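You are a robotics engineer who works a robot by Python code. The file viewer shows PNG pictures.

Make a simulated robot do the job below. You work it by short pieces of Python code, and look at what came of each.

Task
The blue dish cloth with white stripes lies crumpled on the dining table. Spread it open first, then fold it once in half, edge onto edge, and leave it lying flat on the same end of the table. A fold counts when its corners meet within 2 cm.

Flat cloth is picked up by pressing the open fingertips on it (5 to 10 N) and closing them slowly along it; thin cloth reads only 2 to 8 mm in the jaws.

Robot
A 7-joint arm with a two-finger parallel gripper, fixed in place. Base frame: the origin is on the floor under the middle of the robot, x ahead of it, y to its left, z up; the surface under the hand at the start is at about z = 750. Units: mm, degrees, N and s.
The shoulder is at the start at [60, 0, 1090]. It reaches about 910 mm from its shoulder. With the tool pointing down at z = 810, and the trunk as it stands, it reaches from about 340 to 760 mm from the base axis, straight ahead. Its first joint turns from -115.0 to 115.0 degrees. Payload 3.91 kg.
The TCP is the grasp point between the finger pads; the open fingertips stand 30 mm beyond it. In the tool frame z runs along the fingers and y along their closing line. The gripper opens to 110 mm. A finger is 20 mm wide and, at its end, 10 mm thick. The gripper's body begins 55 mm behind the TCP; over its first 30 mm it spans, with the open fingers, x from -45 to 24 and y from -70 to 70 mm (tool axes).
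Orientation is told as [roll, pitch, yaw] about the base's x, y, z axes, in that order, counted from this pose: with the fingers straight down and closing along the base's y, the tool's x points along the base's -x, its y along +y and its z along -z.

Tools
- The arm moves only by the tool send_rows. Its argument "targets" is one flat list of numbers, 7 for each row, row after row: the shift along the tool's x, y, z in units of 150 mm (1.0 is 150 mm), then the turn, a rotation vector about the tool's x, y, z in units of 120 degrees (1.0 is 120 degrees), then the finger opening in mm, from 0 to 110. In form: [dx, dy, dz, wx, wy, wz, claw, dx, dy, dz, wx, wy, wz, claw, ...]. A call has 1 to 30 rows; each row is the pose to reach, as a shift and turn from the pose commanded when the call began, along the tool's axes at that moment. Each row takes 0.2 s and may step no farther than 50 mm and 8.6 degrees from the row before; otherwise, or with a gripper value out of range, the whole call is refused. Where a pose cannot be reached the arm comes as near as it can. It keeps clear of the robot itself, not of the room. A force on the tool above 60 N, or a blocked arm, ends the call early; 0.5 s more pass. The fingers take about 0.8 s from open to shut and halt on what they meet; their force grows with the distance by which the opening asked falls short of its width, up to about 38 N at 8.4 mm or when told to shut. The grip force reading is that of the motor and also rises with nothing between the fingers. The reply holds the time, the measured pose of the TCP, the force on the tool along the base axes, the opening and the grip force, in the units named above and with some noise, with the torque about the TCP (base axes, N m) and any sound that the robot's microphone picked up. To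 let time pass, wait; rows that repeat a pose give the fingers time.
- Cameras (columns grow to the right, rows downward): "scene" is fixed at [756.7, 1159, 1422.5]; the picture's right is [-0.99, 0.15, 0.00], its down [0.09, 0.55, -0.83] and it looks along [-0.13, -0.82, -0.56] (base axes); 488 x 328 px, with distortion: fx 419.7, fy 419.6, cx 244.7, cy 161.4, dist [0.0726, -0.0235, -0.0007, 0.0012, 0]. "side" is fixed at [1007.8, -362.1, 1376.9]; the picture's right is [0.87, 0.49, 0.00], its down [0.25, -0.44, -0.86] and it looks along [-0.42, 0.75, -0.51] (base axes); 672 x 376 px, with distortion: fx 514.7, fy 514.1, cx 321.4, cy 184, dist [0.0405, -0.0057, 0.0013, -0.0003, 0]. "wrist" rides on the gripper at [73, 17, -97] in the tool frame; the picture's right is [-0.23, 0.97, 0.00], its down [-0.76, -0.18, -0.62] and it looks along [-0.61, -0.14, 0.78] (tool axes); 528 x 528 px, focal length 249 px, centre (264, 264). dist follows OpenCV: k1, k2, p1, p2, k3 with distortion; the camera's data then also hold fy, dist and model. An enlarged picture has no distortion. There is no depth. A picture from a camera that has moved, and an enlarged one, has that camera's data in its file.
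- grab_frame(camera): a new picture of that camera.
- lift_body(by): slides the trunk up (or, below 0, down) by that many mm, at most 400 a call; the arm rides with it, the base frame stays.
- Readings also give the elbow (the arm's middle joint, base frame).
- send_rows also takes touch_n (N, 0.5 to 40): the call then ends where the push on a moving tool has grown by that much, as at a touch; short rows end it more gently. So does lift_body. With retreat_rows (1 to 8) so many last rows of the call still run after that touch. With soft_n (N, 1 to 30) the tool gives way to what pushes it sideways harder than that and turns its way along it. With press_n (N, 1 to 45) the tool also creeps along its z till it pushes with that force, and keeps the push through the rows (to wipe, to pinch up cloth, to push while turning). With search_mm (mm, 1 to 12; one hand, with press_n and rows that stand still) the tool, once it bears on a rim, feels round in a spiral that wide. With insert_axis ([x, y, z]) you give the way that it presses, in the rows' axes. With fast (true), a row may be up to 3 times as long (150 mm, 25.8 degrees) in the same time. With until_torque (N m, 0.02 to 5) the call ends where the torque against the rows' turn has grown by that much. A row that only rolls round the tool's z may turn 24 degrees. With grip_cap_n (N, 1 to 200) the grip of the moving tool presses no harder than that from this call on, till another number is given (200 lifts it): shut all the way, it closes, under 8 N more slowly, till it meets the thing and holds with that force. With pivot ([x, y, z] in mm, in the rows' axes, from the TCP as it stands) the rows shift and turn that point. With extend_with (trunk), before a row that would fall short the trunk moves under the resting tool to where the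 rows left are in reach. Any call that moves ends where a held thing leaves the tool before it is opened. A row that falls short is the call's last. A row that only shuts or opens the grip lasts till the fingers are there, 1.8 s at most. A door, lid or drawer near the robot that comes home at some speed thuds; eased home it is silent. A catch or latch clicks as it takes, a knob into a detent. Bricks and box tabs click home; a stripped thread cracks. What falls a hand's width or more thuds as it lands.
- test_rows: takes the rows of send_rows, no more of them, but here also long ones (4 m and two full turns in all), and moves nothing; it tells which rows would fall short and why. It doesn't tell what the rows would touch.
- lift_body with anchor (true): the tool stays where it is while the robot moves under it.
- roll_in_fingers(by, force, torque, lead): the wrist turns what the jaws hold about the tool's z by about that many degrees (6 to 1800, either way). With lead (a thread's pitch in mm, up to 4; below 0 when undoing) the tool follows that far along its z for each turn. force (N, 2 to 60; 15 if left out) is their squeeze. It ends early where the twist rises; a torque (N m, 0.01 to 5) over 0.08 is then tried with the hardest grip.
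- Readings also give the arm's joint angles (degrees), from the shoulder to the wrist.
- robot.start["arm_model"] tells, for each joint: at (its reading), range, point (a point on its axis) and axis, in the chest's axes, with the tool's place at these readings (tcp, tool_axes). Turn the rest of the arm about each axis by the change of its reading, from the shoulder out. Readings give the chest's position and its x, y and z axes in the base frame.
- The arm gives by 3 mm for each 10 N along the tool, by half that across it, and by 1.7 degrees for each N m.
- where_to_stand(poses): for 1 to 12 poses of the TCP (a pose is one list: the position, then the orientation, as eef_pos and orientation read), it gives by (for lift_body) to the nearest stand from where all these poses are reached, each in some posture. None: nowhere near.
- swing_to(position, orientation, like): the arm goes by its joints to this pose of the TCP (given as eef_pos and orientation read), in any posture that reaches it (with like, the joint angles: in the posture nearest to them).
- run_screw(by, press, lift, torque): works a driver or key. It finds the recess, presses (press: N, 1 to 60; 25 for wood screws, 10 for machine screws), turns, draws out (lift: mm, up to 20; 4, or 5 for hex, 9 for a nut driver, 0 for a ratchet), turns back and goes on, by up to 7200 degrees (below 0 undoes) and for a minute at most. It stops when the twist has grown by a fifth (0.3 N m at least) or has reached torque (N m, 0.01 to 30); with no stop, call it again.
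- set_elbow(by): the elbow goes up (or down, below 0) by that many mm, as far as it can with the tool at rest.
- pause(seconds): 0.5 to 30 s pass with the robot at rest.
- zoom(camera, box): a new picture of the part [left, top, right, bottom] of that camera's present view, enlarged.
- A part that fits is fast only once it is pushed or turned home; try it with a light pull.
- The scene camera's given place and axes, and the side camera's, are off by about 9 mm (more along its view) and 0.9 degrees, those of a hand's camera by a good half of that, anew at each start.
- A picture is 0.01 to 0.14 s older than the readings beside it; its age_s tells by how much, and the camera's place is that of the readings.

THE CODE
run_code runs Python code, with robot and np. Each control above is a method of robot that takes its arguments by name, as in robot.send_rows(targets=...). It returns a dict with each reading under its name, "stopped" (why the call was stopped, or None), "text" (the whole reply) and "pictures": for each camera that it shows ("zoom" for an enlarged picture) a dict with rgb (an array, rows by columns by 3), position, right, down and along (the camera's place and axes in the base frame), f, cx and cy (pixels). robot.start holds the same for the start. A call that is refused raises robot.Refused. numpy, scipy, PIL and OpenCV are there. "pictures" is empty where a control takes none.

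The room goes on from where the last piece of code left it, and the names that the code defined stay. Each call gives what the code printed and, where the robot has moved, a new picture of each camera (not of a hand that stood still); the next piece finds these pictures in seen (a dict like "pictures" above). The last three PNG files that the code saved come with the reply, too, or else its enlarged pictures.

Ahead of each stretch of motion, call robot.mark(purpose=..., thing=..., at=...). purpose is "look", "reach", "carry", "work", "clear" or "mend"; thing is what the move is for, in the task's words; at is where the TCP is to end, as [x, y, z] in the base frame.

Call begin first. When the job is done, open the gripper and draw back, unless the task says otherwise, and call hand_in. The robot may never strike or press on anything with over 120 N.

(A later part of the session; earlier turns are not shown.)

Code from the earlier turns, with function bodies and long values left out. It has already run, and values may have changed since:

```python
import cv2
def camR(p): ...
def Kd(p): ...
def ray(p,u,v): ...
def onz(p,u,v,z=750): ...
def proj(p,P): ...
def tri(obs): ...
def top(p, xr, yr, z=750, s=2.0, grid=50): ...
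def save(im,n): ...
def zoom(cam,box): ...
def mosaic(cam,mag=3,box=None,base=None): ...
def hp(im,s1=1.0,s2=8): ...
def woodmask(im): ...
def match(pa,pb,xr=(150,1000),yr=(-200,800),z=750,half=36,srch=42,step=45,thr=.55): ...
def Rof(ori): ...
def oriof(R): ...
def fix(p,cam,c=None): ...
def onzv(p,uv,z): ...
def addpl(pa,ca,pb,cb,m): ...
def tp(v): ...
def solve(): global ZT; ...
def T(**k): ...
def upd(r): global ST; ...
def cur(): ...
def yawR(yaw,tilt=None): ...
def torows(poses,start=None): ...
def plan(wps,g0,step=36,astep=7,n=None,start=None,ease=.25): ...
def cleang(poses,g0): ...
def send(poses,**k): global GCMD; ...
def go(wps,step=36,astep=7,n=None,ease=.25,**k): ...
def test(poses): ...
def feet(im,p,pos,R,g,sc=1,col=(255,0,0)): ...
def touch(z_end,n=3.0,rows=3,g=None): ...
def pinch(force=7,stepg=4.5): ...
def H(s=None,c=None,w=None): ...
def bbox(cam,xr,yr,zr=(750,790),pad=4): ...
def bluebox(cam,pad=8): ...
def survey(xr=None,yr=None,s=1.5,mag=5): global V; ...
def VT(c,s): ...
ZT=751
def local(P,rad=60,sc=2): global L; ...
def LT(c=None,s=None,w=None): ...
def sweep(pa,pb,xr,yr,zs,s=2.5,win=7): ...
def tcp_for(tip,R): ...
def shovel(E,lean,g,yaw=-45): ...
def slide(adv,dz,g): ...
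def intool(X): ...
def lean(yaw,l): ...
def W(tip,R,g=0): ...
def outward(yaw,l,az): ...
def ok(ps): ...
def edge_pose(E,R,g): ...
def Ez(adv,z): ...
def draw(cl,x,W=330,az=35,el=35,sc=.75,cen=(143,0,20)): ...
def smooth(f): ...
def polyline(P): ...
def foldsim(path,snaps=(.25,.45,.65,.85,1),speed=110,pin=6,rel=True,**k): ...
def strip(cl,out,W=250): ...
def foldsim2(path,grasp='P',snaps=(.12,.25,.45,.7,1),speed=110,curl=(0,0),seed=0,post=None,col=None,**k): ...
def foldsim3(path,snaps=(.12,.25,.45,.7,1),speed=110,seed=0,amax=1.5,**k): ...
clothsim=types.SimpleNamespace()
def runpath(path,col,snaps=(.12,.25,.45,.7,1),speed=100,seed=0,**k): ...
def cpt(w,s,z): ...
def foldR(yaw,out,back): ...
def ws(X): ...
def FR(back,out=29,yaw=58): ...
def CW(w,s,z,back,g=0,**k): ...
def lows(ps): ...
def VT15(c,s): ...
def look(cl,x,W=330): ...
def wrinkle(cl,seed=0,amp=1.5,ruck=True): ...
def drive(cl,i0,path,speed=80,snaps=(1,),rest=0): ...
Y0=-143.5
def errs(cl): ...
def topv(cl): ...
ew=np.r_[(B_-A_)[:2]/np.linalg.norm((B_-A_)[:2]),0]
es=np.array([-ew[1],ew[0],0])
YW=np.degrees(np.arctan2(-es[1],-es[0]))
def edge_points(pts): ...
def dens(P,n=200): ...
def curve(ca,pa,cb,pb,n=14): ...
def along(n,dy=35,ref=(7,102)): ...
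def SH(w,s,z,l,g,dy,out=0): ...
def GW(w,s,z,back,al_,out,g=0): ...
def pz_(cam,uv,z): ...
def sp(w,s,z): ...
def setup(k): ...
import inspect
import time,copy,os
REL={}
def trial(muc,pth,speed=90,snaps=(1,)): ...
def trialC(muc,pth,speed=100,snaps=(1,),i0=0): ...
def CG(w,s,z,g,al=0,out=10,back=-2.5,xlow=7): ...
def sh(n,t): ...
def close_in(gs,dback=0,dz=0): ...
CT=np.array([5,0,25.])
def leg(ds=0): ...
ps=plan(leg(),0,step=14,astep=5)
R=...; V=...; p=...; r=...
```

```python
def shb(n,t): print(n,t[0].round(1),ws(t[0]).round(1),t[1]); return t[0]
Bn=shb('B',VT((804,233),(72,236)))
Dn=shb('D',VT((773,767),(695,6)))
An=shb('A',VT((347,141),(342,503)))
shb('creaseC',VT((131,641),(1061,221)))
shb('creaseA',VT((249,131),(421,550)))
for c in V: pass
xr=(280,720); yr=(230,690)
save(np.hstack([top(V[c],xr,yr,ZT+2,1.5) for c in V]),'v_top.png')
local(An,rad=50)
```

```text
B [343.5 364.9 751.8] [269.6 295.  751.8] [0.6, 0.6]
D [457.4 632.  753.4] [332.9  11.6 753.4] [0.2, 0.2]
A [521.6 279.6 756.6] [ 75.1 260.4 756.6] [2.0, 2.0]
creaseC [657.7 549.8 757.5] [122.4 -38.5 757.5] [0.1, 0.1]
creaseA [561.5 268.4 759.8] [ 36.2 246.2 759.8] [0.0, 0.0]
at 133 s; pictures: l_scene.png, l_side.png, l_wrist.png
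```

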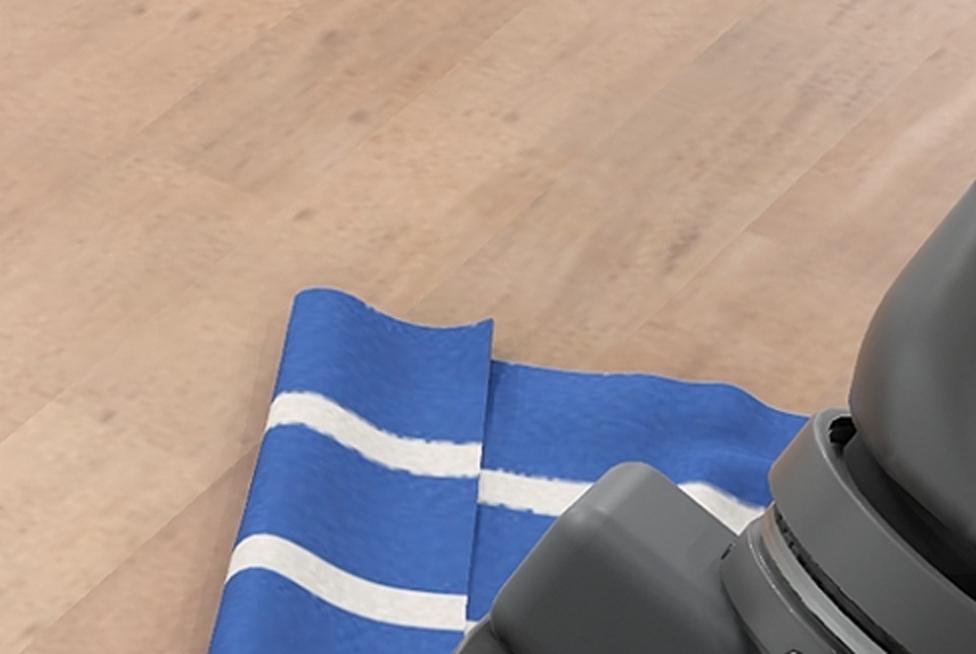

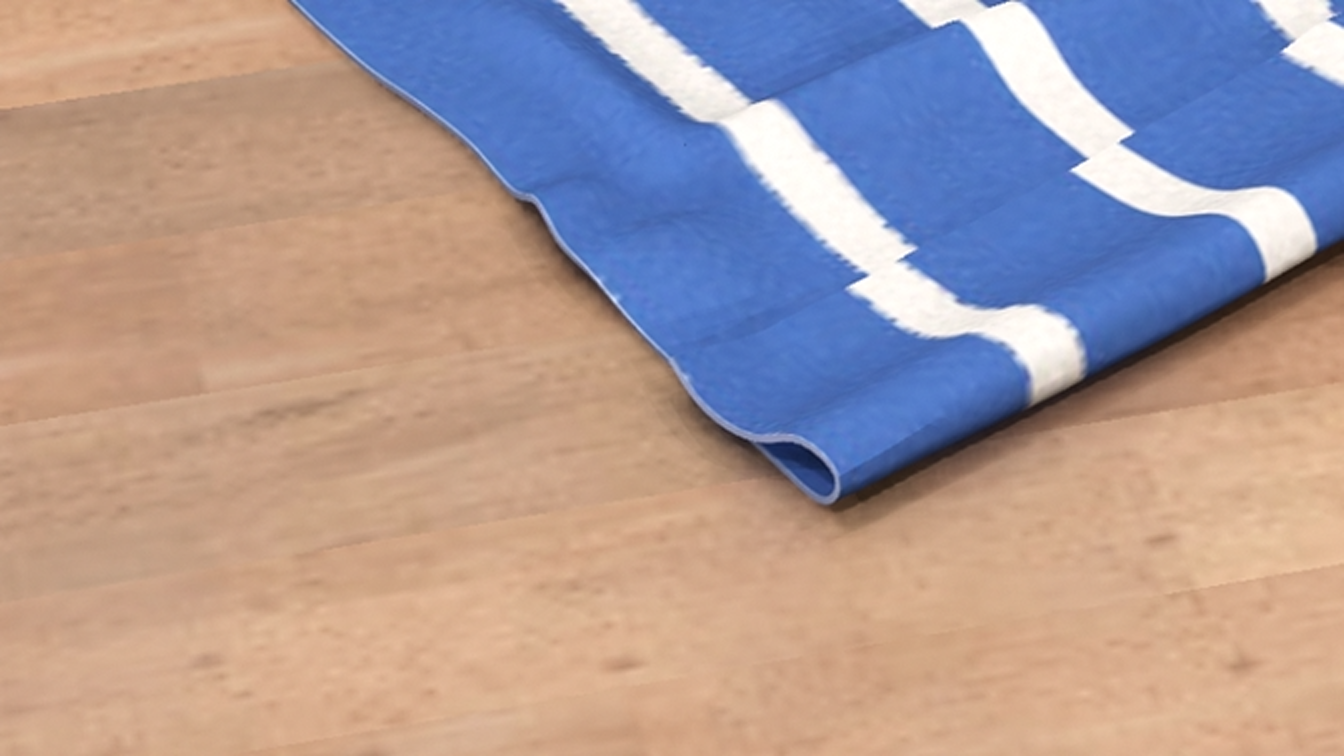

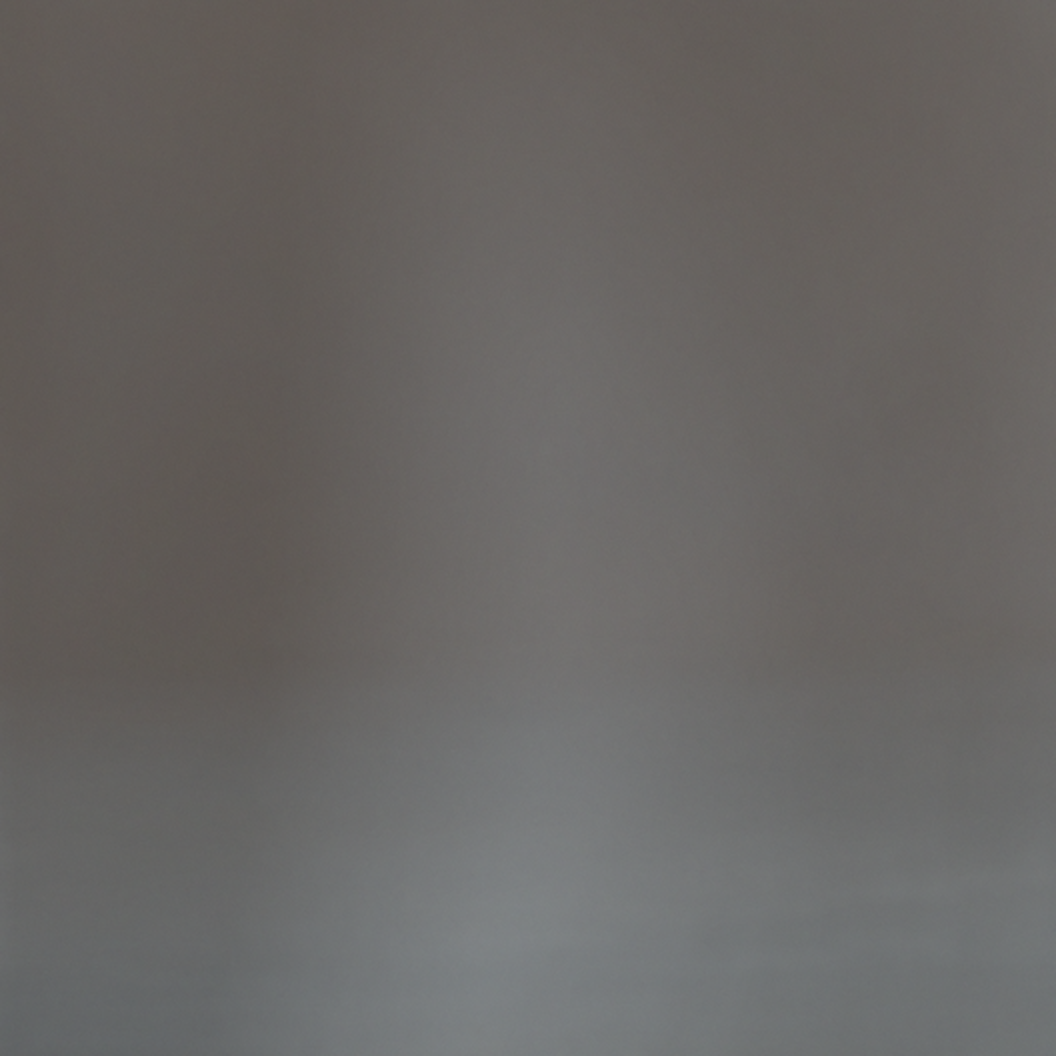

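```python
V={}
V['scene']=fix(mosaic('scene',6,[235,160,385,295]),'scene')
V['side']=fix(mosaic('side',6,[210,150,400,275]),'side')
xr=(280,720); yr=(230,720)
save(np.hstack([top(V[c],xr,yr,ZT+2,1.5) for c in V]),'v_top.png')
local(cpt(140,-20,760),rad=45)
save(L['scene']['rgb'],'a.png'); save(np.hstack([top(V[c],xr,yr,ZT+2,1.5) for c in V]),'b.png')
wr=robot.grab_frame(camera='wrist')['pictures']['wrist']
save(cv2.resize(wr['rgb'],None,fx=2,fy=2,interpolation=cv2.INTER_CUBIC),'v_wrist.png')
```

```text
at 133 s; pictures: a.png, b.png, v_wrist.png
```

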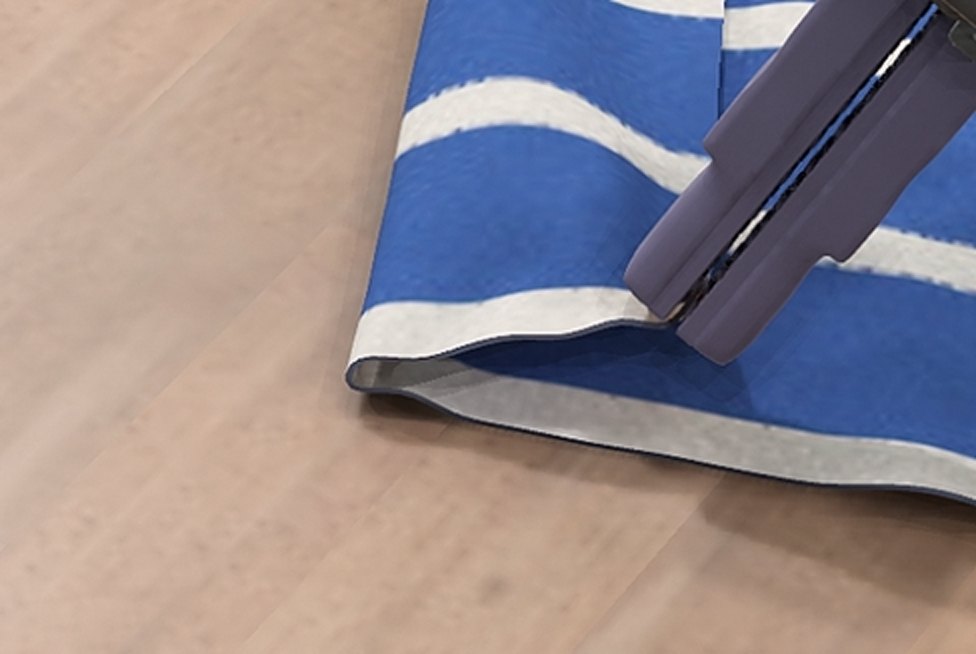

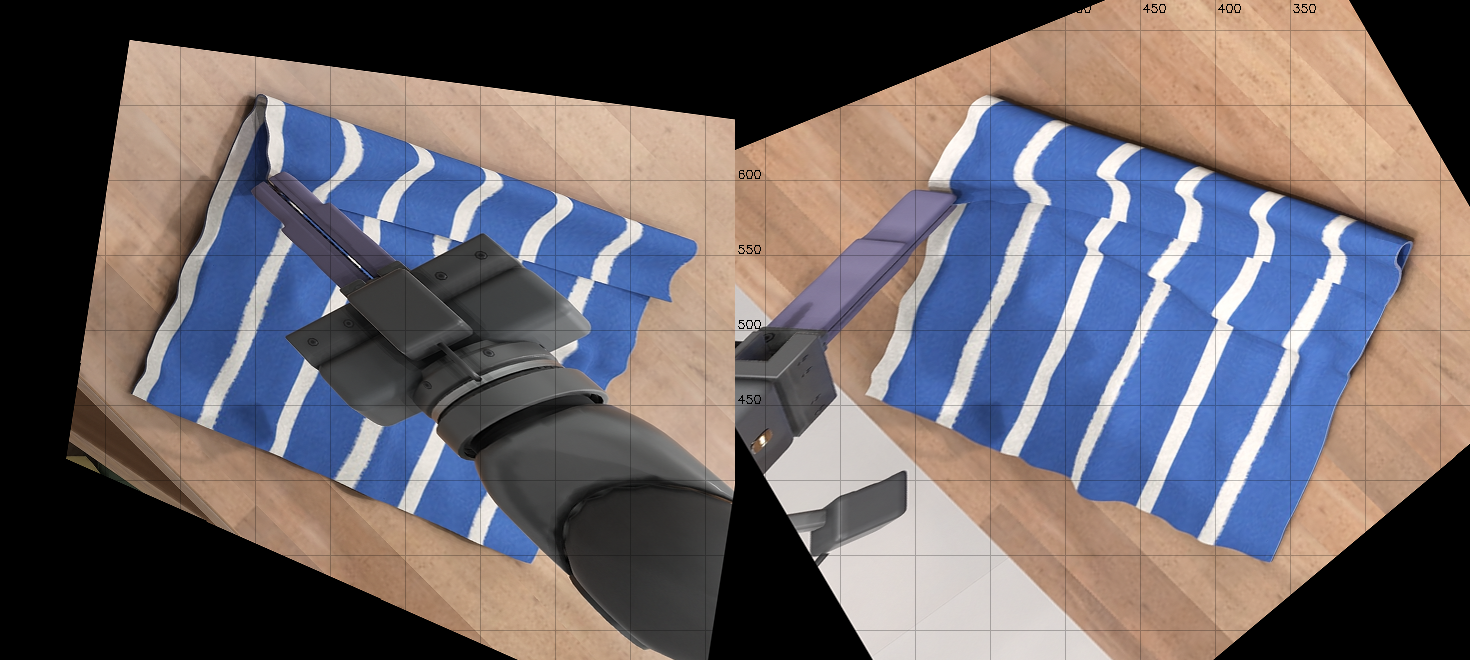

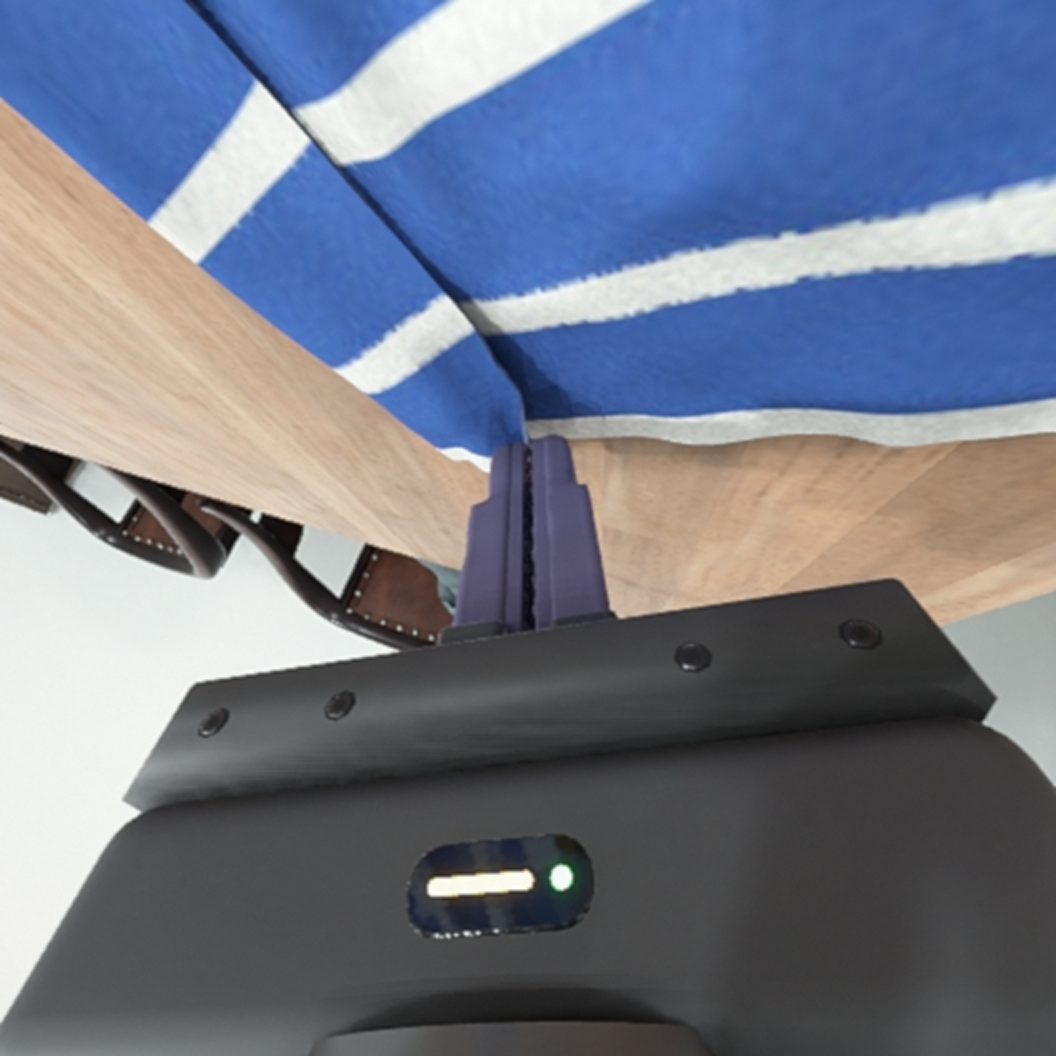

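```python
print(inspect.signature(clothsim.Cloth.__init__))
cl=REL[.55]; print({k:(v if np.isscalar(v) else getattr(v,'shape',type(v))) for k,v in vars(cl).items()})
t0=time.time(); rows=[]
def rep(cl):
    n=cl.n; x=cl.x; D=x[n*(n-1)]; B=x[-1]; d=D-B; ang=np.degrees(np.arctan2(d[0],-d[1]))
    return dict(rot=round(ang,1),D=D[:2].round(),B=B[:2].round(),A=x[n-1,:2].round(),AB=round(np.linalg.norm(x[n-1]-B)),CD=round(np.linalg.norm(x[0]-D)))
print('real: rot 11.6 D [333 -132] B [270 143] A [75 109] AB 197 CD 162')
FIT={}
for mu,muc,yld in ((.45,.55,1.),(.3,.55,1.),(.45,.55,.4),(.3,.4,.4),(.45,.8,1.),(.7,.55,.25)):
    cl=copy.deepcopy(REL[.55]); cl.mu=mu; cl.muc=muc; cl.yld=yld
    drive(cl,0,[sp(100,36,20),sp(108,18,23),sp(124,-2,23),sp(146,-7,23),sp(171,-7,23)],speed=70)
    FIT[mu,muc,yld]=cl
    print(mu,muc,yld,rep(cl),round(time.time()-t0)); rows.append(draw(cl,cl.x,W=300,sc=.7,az=0,el=70))
save(np.vstack([np.hstack(rows[:3]),np.hstack(rows[3:])]),'s.png')
```

```text
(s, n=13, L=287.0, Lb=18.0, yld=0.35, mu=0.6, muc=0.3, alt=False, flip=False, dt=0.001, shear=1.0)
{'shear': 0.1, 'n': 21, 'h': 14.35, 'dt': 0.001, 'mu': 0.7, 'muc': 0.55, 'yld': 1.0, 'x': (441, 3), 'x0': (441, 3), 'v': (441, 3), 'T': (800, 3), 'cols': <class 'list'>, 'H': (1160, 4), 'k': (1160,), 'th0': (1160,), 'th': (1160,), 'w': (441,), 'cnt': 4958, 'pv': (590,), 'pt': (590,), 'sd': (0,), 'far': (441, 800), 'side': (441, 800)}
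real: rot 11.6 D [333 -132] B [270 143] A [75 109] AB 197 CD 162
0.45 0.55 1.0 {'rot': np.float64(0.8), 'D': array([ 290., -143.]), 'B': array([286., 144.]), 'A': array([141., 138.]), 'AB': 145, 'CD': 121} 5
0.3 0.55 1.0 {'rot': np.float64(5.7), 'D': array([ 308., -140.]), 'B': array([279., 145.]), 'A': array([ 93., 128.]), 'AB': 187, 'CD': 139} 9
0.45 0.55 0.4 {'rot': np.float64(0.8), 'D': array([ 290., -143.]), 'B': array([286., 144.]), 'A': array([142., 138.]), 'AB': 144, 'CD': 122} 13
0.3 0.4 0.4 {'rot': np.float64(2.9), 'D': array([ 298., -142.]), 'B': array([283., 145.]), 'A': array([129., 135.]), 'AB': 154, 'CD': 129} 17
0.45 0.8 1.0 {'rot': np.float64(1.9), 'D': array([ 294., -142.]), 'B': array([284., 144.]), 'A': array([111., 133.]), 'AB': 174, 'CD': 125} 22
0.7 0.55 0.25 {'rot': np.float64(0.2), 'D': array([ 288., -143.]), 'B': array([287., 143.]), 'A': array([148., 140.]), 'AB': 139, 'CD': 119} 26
at 133 s; pictures: s.png
```

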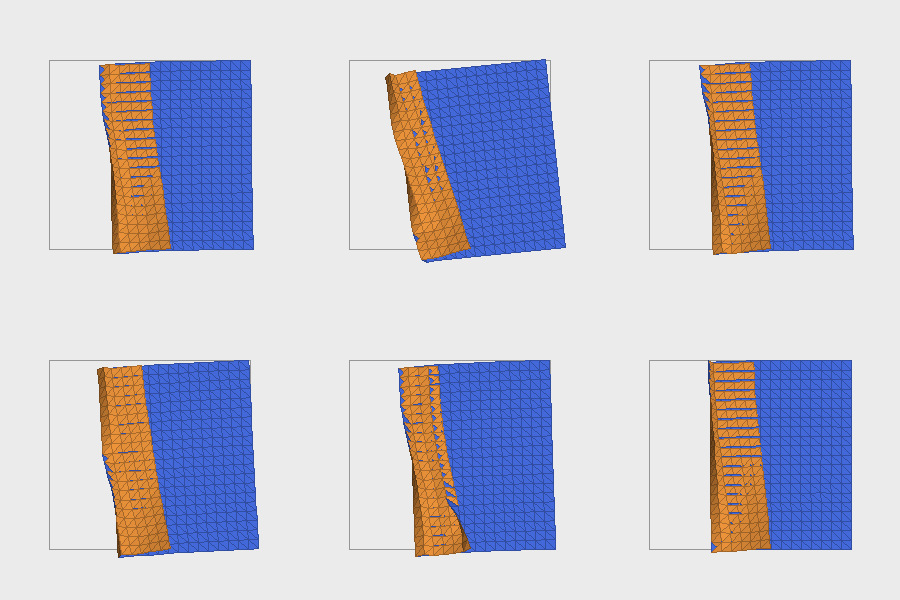

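```python
t0=time.time(); rows=[]
print('real: rot 11.6 D [333 -132] B [270 143] A [75 109] AB 197 CD 162')
def rep(cl):
    n=cl.n; x=cl.x; D=x[n*(n-1)]; B=x[-1]; d=D-B; ang=np.degrees(np.arctan2(d[0],-d[1]))
    return 'rot %.1f D %s B %s A %s AB %d CD %d'%(ang,D[:2].round(),B[:2].round(),x[n-1,:2].round(),np.linalg.norm(x[n-1]-B),np.linalg.norm(x[0]-D))
for mu,muc,kk,shr in ((.25,.6,1,.1),(.3,.8,1,.1),(.4,1.,1,.1),(.3,.55,2.5,.1),(.4,.55,2.5,.5),(.3,.55,1,.5),(.4,.55,1,1.),(.2,.4,1,.1)):
    cl=copy.deepcopy(REL[.55]); cl.mu=mu; cl.muc=muc; cl.k=cl.k*kk
    if shr!=.1:
        c2=clothsim.Cloth(n=21,Lb=10,yld=1.,shear=shr,alt=False,flip=True); cl.cols=c2.cols; cl.shear=shr
    drive(cl,0,[sp(100,36,20),sp(108,18,23),sp(124,-2,23),sp(146,-7,23),sp(171,-7,23)],speed=70)
    FIT[mu,muc,kk,shr]=cl
    print(mu,muc,kk,shr,rep(cl),round(time.time()-t0)); rows.append(draw(cl,cl.x,W=300,sc=.7,az=0,el=70))
save(np.vstack([np.hstack(rows[:4]),np.hstack(rows[4:])]),'s.png')
```

```text
real: rot 11.6 D [333 -132] B [270 143] A [75 109] AB 197 CD 162
0.25 0.6 1 0.1 rot 7.7 D [ 315. -138.] B [277. 147.] A [ 79. 122.] AB 199 CD 146 5
0.3 0.8 1 0.1 rot 7.3 D [ 313. -139.] B [277. 146.] A [ 85. 120.] AB 193 CD 144 8
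0.4 1.0 1 0.1 rot 3.4 D [ 299. -142.] B [282. 145.] A [102. 124.] AB 181 CD 130 12
0.3 0.55 2.5 0.1 rot 7.4 D [ 314. -138.] B [277. 146.] A [ 77. 122.] AB 201 CD 145 16
0.4 0.55 2.5 0.5 rot 5.7 D [ 307. -140.] B [279. 145.] A [100. 131.] AB 180 CD 138 21
0.3 0.55 1 0.5 rot 7.4 D [ 314. -139.] B [277. 146.] A [ 94. 127.] AB 183 CD 145 26
0.4 0.55 1 1.0 rot 4.6 D [ 303. -141.] B [280. 144.] A [126. 135.] AB 154 CD 134 30
0.2 0.4 1 0.1 rot 8.1 D [ 316. -137.] B [276. 147.] A [ 80. 122.] AB 197 CD 147 33
at 133 s; pictures: s.png
```

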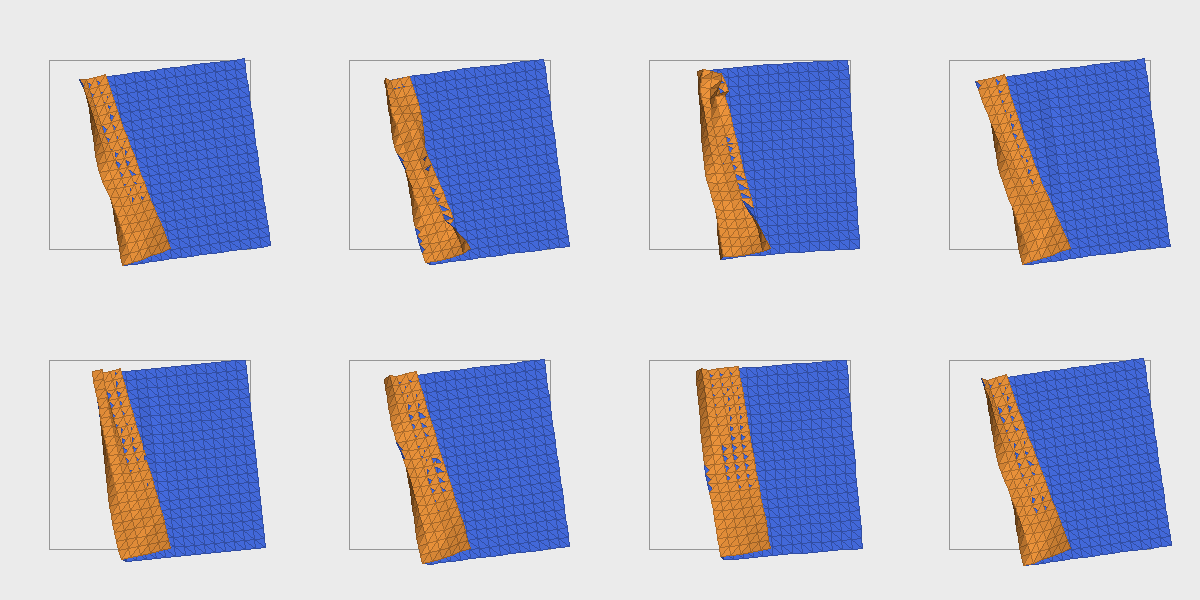

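```python
def refl(P,c0,c1,L=287.):
    """mirror (w,s) in the crease from (c0,0) to (c1,L)"""
    d=np.array([c1-c0,L]); d=d/np.linalg.norm(d); q=np.array(P,float)-[c0,0]
    return np.array([c0,0])+2*(q@d)[...,None]*d-q
def sq(w,s,z): return np.array([w,Y0+s,z])
def mk(Lb=12,shear=.7,muc=.55,mu=.3,yld=1.,n=21,seed=0):
    cl=clothsim.Cloth(n=n,Lb=Lb,yld=yld,shear=shear,alt=False,flip=True,mu=3.,muc=.1); wrinkle(cl,seed=seed,amp=1.)
    idx=list(range(n)); x0=cl.x[idx].copy(); tg=refl(np.c_[np.zeros(n),np.linspace(0,287,n)],66,44)
    N=1100
    for i in range(N):
        t=smooth(np.array(i/(N-1))); P=x0.copy(); P[:,0]=x0[:,0]*(1-t)+tg[:,0]*t; P[:,1]=x0[:,1]*(1-t**2)+(tg[:,1]+Y0)*t**2; P[:,2]=x0[:,2]+22*np.sin(np.pi*t)**.7*(t<.999)+3*t
        cl.step((idx,P))
    cl.muc=muc
    drive(cl,0,[cl.x[0]+[-3,2,20]],speed=60)
    cl.mu=mu
    return cl
t0=time.time(); M={}
for key in ((12,.7,.55,.3),(16,1.,.5,.35),(10,.4,.7,.3)):
    cl=mk(*key); M[key]=cl; print(key,rep(cl),cl.x[0].round(),'loop',cl.x[20::21,2].max().round(1),round(time.time()-t0))
save(np.hstack([draw(cl,cl.x,W=450,sc=1.1,az=-10,el=45) for cl in M.values()]),'s.png')
```

```text
(12, 0.7, 0.55, 0.3) rot 0.0 D [ 287. -143.] B [287. 143.] A [ 82. 149.] AB 204 CD 160 [ 128. -131.   23.] loop 8.5 5
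(16, 1.0, 0.5, 0.35) rot 0.1 D [ 287. -143.] B [286. 143.] A [ 82. 149.] AB 204 CD 160 [ 128. -131.   23.] loop 11.1 10
(10, 0.4, 0.7, 0.3) rot 0.0 D [ 287. -143.] B [287. 143.] A [ 82. 149.] AB 204 CD 160 [ 128. -131.   23.] loop 8.7 15
at 133 s; pictures: s.png
```

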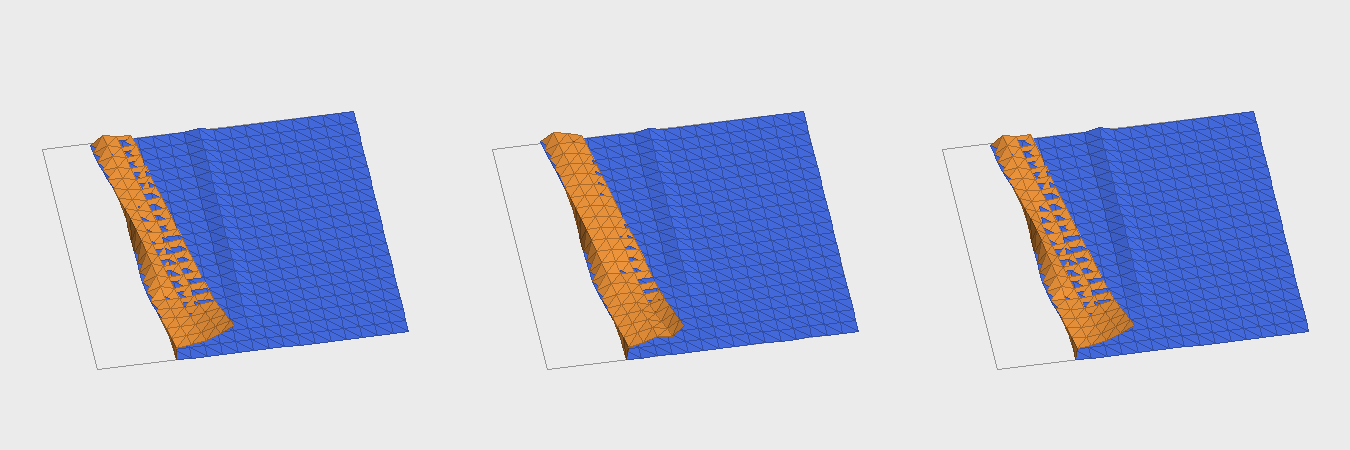

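```python
t0=time.time(); rows=[]
def rep2(cl):
    n=cl.n; x=cl.x; D=x[n*(n-1)]; B=x[-1]; d=D-B
    return 'rot %.1f slide %d C-D %s A-B %s zmax %d'%(np.degrees(np.arctan2(d[0],-d[1])),(D[0]+B[0])/2-287,(x[0]-D)[:2].round(),(x[n-1]-B)[:2].round(),x[:,2].max())
MID={}
for key in M:
    c0=copy.deepcopy(M[key]); drive(c0,0,[sq(102,1,8)],speed=70,rest=200); MID[key]=c0
    for h in (22,45):
        cl=copy.deepcopy(c0)
        sn=drive(cl,10,[sq(105,143,h*.8),sq(140,143,h),sq(230,143,h),sq(287,143,10)],speed=110,snaps=(.25,.5,.75,1))
        print(key,h,rep2(cl),round(time.time()-t0))
        rows.append(np.hstack([draw(cl,x,W=240,sc=.65,az=15,el=50,cen=(170,0,10)) for x in sn]))
save(np.vstack(rows),'s.png')
```

```text
(12, 0.7, 0.55, 0.3) 22 rot 1.4 slide 97 C-D [-160.   14.] A-B [-115.   -3.] zmax 36 8
(12, 0.7, 0.55, 0.3) 45 rot 0.7 slide 24 C-D [-36.  15.] A-B [-24.  -3.] zmax 16 14
(16, 1.0, 0.5, 0.35) 22 rot 0.6 slide 25 C-D [-76.  11.] A-B [-29.   1.] zmax 18 20
(16, 1.0, 0.5, 0.35) 45 rot -0.2 slide 25 C-D [-117.   41.] A-B [-28.   1.] zmax 23 25
(10, 0.4, 0.7, 0.3) 22 rot -1.0 slide 95 C-D [-162.   26.] A-B [-142.   -1.] zmax 29 32
(10, 0.4, 0.7, 0.3) 45 rot 1.1 slide 23 C-D [-106.   45.] A-B [-25.  -4.] zmax 15 37
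at 133 s; pictures: s.png
```

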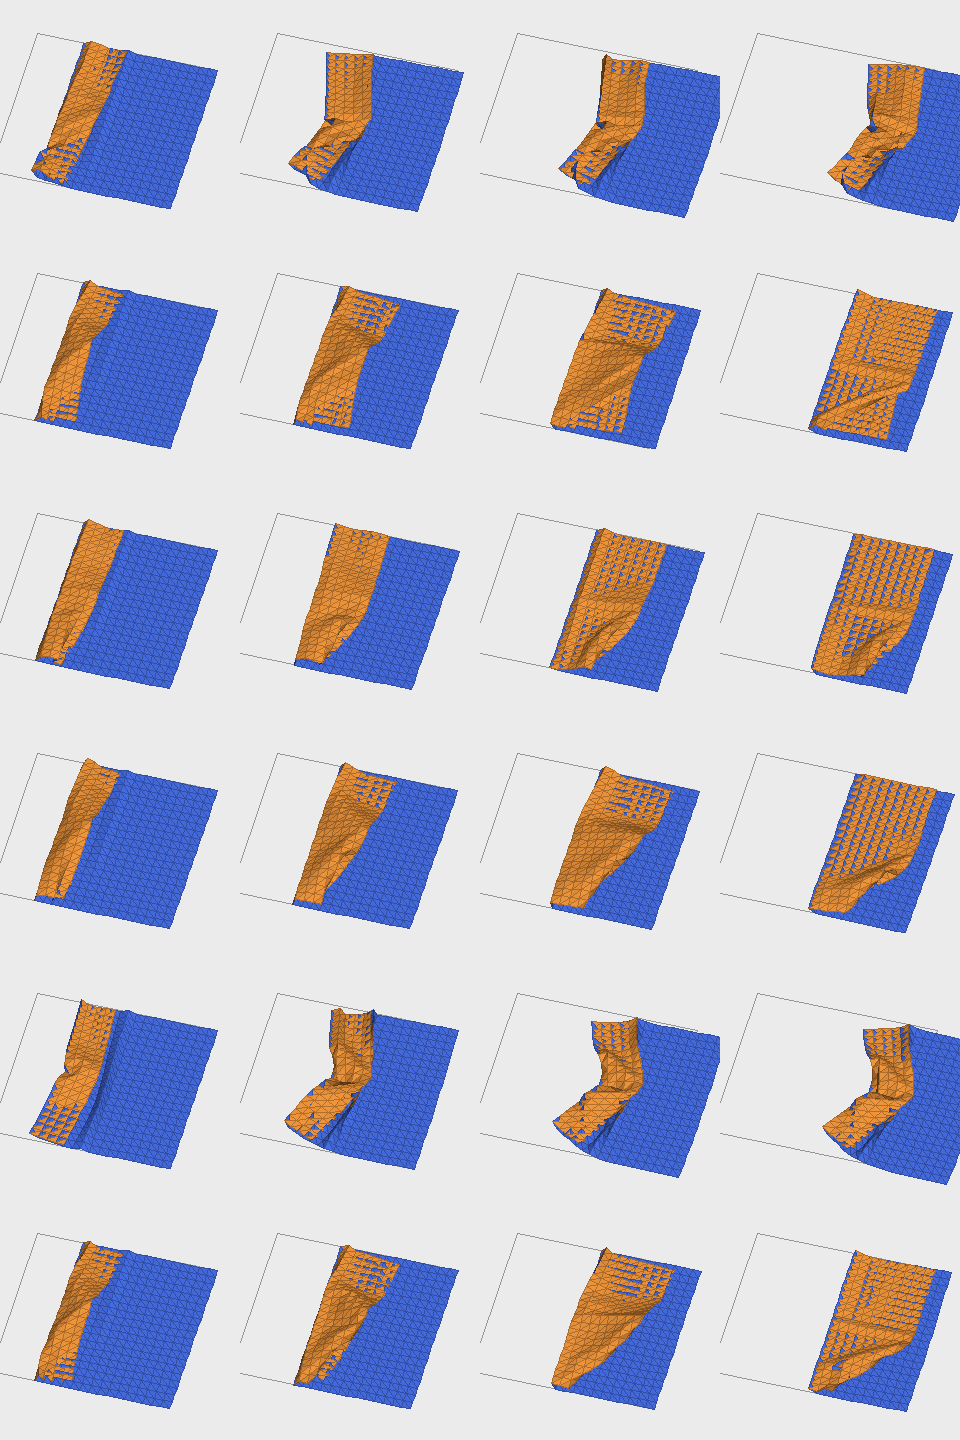

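```python
t0=time.time(); rows=[]
def Cpos(c0,c1): return refl(np.array([0,0.]),c0,c1)
def Apos(c0,c1): return refl(np.array([0,287.]),c0,c1)
for key in list(M)[:2]:
  for cE in (110,140):
    cl=copy.deepcopy(M[key]); sn=[]
    sn+=drive(cl,0,[sq(*Cpos(c,44),24) for c in np.linspace(80,cE-5,4)]+[sq(*Cpos(cE,44),8)],speed=110,rest=150)
    a=rep2(cl)
    sn+=drive(cl,20,[sq(*Apos(cE,c),28) for c in np.linspace(55,138,5)]+[sq(287,287,8)],speed=110,snaps=(.5,1),rest=150)
    b=rep2(cl)
    D=cl.x[420].copy(); c=cl.x[0].copy()
    sn+=drive(cl,0,[c*.8+D*.2+[0,0,20],c*.2+D*.8+[0,0,20],D+[0,0,6]],speed=90,rest=150)
    print(key,cE,'\n ',a,'\n ',b,'\n ',rep2(cl),round(time.time()-t0))
    rows.append(np.hstack([draw(cl,x,W=300,sc=.75,az=15,el=50,cen=(170,0,10)) for x in sn]))
save(np.vstack(rows),'s2.png')
```

```text
(12, 0.7, 0.55, 0.3) 110 
  rot 0.2 slide 0 C-D [-80.  46.] A-B [-206.   16.] zmax 16 
  rot -11.2 slide 16 C-D [-52.  47.] A-B [-49.  -1.] zmax 24 
  rot -5.1 slide 28 C-D [-29.   9.] A-B [-30.  -8.] zmax 15 10
(12, 0.7, 0.55, 0.3) 140 
  rot 0.2 slide 0 C-D [-36.  82.] A-B [-209.   24.] zmax 17 
  rot -10.8 slide 10 C-D [-3. 77.] A-B [-38.   5.] zmax 28 
  rot -9.5 slide 14 C-D [-8. 11.] A-B [-30.   2.] zmax 16 22
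(16, 1.0, 0.5, 0.35) 110 
  rot 0.2 slide 0 C-D [-81.  46.] A-B [-206.   17.] zmax 17 
  rot -9.1 slide 10 C-D [-47.  42.] A-B [-34.   3.] zmax 31 
  rot -4.2 slide 20 C-D [-30.   4.] A-B [-33.   4.] zmax 8 33
(16, 1.0, 0.5, 0.35) 140 
  rot 0.2 slide 0 C-D [-36.  82.] A-B [-208.   25.] zmax 17 
  rot -7.7 slide 8 C-D [-4. 65.] A-B [-33.   6.] zmax 24 
  rot -7.4 slide 10 C-D [-5. 10.] A-B [-24.  11.] zmax 14 49
at 133 s; pictures: s2.png
```

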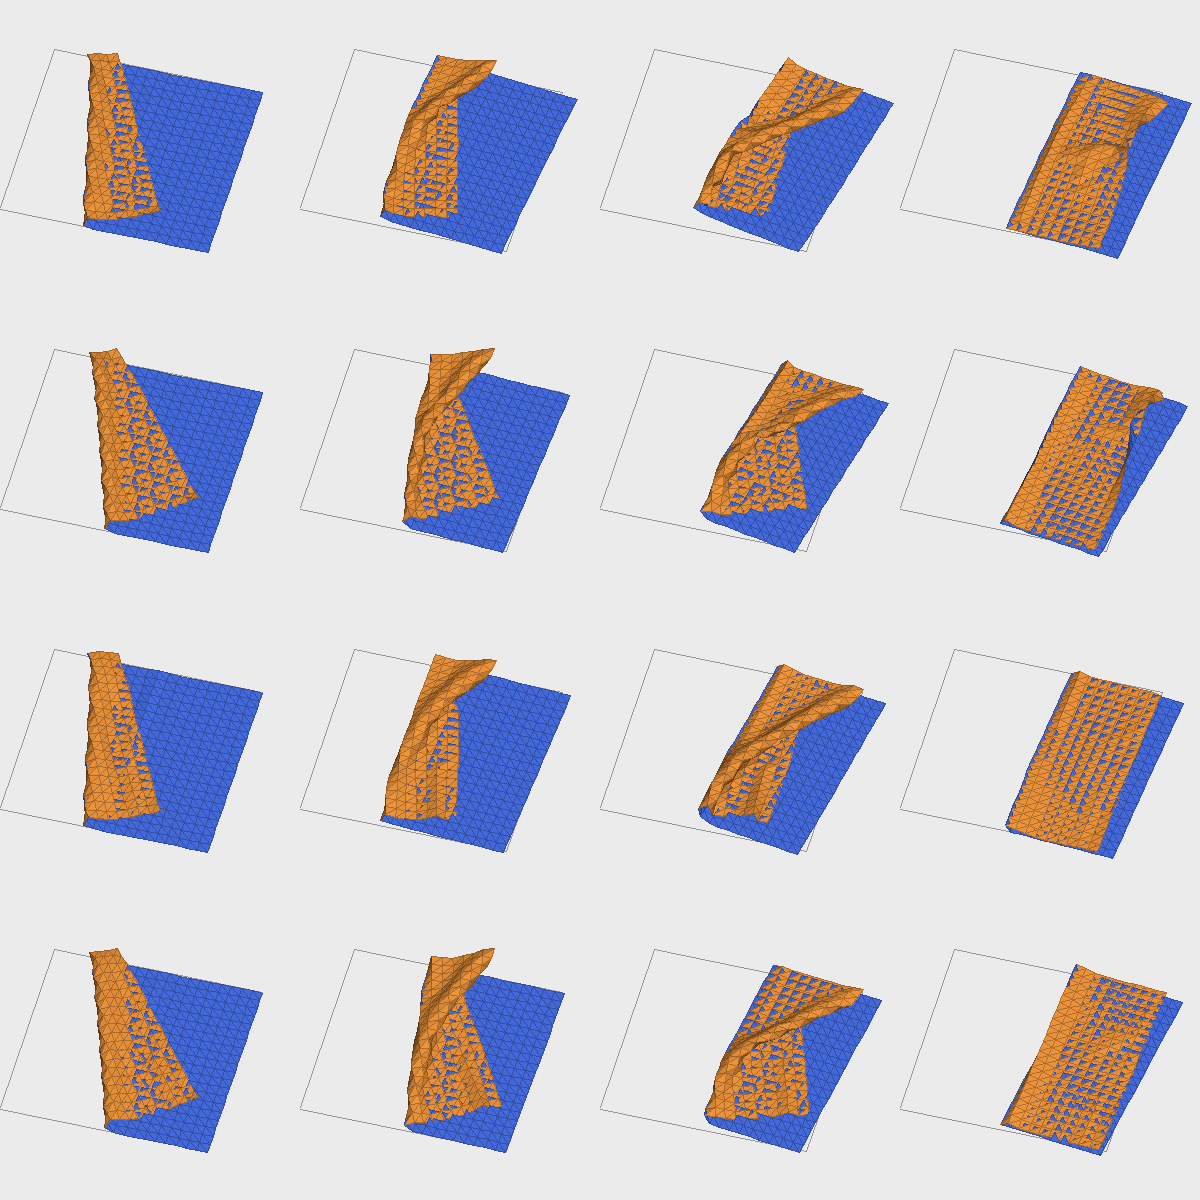

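```python
def frame(cl):
    n=cl.n; D=cl.x[n*(n-1)][:2]; B=cl.x[-1][:2]; s=(B-D)/np.linalg.norm(B-D); w=np.array([s[1],-s[0]]); mid=(B+D)/2
    return lambda W_,S_,Z: np.r_[mid+w*(W_-287)+s*(S_-143.5),Z]
def lead(cl,i0,pts,speed=110,fb=2):
    for q in pts[:-1]: 
        if isinstance(q,list): drive(cl,i0,[frame(cl)(*a) for a in q],speed=speed)
        else: drive(cl,i0,[frame(cl)(*q)],speed=speed)
    for k in range(fb): drive(cl,i0,[frame(cl)(*pts[-1])],speed=60)
    for i in range(200): cl.step()
S1={}
def step1(key,cE,h=24):
    if (key,cE) not in S1:
        cl=copy.deepcopy(M[key]); drive(cl,0,[sq(*Cpos(c,44),h) for c in np.linspace(80,cE-5,4)]+[sq(*Cpos(cE,44),8)],speed=110,rest=150); S1[key,cE]=cl
    return copy.deepcopy(S1[key,cE])
def alt(key,cE,bulge,h,rows):
    cl=step1(key,cE); sn=[]
    lead(cl,20,[[(110,287+bulge*.9+8,h*.8),(170,287+bulge,h),(230,287+bulge*.7,h)],(280,288,h*.6),(289,287,8)]); sn.append(cl.x.copy()); b=rep2(cl)
    n=cl.n; f=frame(cl); c=cl.x[0].copy(); D=f(287,0,0)
    drive(cl,0,[c*.8+D*.2+[0,0,20],c*.25+D*.75+[0,0,20]],speed=90); sn.append(cl.x.copy())
    lead(cl,0,[(287,0,6)]); sn.append(cl.x.copy())
    print(key,cE,bulge,h,'\n ',b,'\n ',rep2(cl),round(time.time()-t0))
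    rows.append(np.hstack([draw(cl,x,W=240,sc=.62,az=15,el=50,cen=(190,0,10)) for x in sn]))
t0=time.time(); rows=[]; key=list(M)[0]
for a in ((145,25,28),(145,5,28),(145,10,55),(155,20,40),(130,10,40),(145,-15,45)): alt(key,*a,rows)
save(np.hstack([np.vstack(rows[:3]),np.vstack(rows[3:])]),'s.png')
```

```text
(12, 0.7, 0.55, 0.3) 145 25 28 
  rot -32.1 slide 31 C-D [29. 55.] A-B [-26.  18.] zmax 26 
  rot -31.8 slide 31 C-D [1. 7.] A-B [-13.  15.] zmax 14 24
(12, 0.7, 0.55, 0.3) 145 5 28 
  rot -27.2 slide 30 C-D [28. 55.] A-B [-17.   3.] zmax 28 
  rot -27.4 slide 30 C-D [5. 7.] A-B [ -5. -22.] zmax 19 43
(12, 0.7, 0.55, 0.3) 145 10 55 
  rot -31.4 slide 33 C-D [33. 65.] A-B [-26.  17.] zmax 23 
  rot -30.6 slide 33 C-D [1. 9.] A-B [-16.  17.] zmax 14 71
(12, 0.7, 0.55, 0.3) 155 20 40 
  rot -28.8 slide 28 C-D [47. 78.] A-B [-28.  19.] zmax 30 
  rot -29.2 slide 27 C-D [1. 7.] A-B [-13.  14.] zmax 14 101
(12, 0.7, 0.55, 0.3) 130 10 40 
  rot -41.2 slide 40 C-D [20. 49.] A-B [-24.  19.] zmax 23 
  rot -37.2 slide 42 C-D [-3. 14.] A-B [-19.  -1.] zmax 16 130
(12, 0.7, 0.55, 0.3) 145 -15 45 
  rot -16.3 slide 21 C-D [13. 74.] A-B [-7. -2.] zmax 30 
  rot -16.2 slide 22 C-D [-0.  0.] A-B [-1. -1.] zmax 6 146
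at 133 s; pictures: s.png
```

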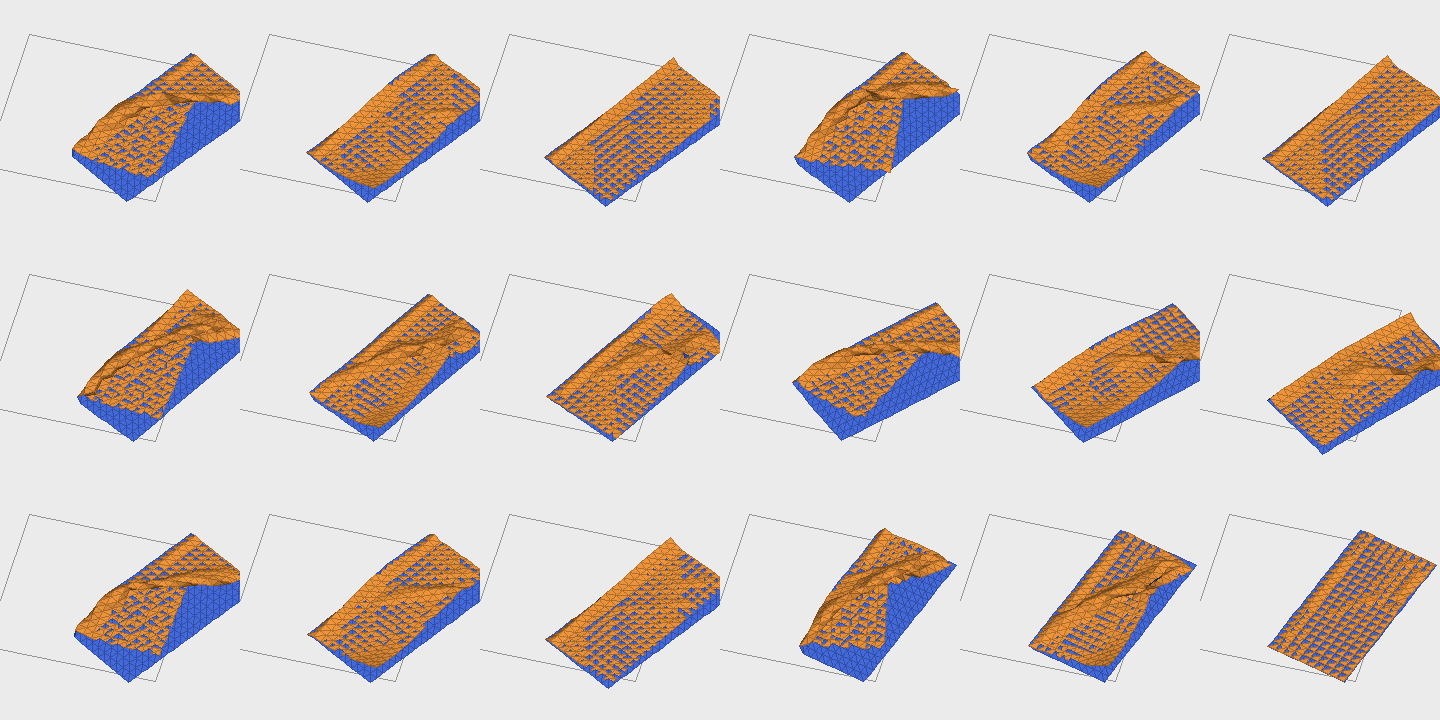

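```python
def alt2(key,cE,path,rows,tag=''):
    cl=step1(key,cE); sn=[]
    sn+=drive(cl,20,[frame(cl)(*a) for a in path],speed=130,snaps=(.6,))
    lead(cl,20,[(288,286,8)],fb=1); sn.append(cl.x.copy()); b=rep2(cl)
    f=frame(cl); c=cl.x[0].copy(); D=f(287,0,0)
    drive(cl,0,[c*.8+D*.2+[0,0,20],c*.25+D*.75+[0,0,20],D+[0,0,6]],speed=100,rest=200); sn.append(cl.x.copy())
    print(key,cE,tag,'\n ',b,'\n ',rep2(cl),round(time.time()-t0))
    rows.append(np.hstack([draw(cl,x,W=240,sc=.62,az=15,el=50,cen=(190,0,20)) for x in sn]))
PA={'h70':[(90,290,45),(140,272,70),(220,268,65),(275,278,28)],
    'h110':[(85,285,60),(135,268,110),(215,266,100),(272,277,42)],
    'h45in':[(100,285,35),(160,258,45),(230,258,42),(278,275,22)]}
t0=time.time(); rows=[]
for key in list(M)[:2]:
    for k in PA: alt2(key,145,PA[k],rows,k)
save(np.hstack([np.vstack(rows[:3]),np.vstack(rows[3:])]),'s.png')
```

```text
(12, 0.7, 0.55, 0.3) 145 h70 
  rot -13.0 slide 17 C-D [ 5. 76.] A-B [-66.  12.] zmax 30 
  rot -12.1 slide 20 C-D [-5.  9.] A-B [-23.  11.] zmax 14 11
(12, 0.7, 0.55, 0.3) 145 h110 
  rot -2.6 slide 4 C-D [-10.  82.] A-B [-0. -4.] zmax 27 
  rot -2.5 slide 4 C-D [0. 3.] A-B [ 0. -7.] zmax 16 24
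(12, 0.7, 0.55, 0.3) 145 h45in 
  rot -13.4 slide 19 C-D [ 6. 70.] A-B [-32.  -7.] zmax 29 
  rot -12.0 slide 23 C-D [-7. 10.] A-B [-27.  13.] zmax 14 38
(16, 1.0, 0.5, 0.35) 145 h70 
  rot -4.5 slide 6 C-D [-1. 64.] A-B [-11.  -4.] zmax 31 
  rot -4.4 slide 7 C-D [-3.  4.] A-B [-11.   4.] zmax 12 53
(16, 1.0, 0.5, 0.35) 145 h110 
  rot -0.1 slide 0 C-D [-8. 71.] A-B [-2. -2.] zmax 27 
  rot -0.0 slide 0 C-D [-2.  2.] A-B [-4. -0.] zmax 7 65
(16, 1.0, 0.5, 0.35) 145 h45in 
  rot -10.4 slide 15 C-D [-19.  26.] A-B [-31.   5.] zmax 22 
  rot -8.0 slide 21 C-D [-15.  10.] A-B [-31.  10.] zmax 14 74
at 133 s; pictures: s.png
```

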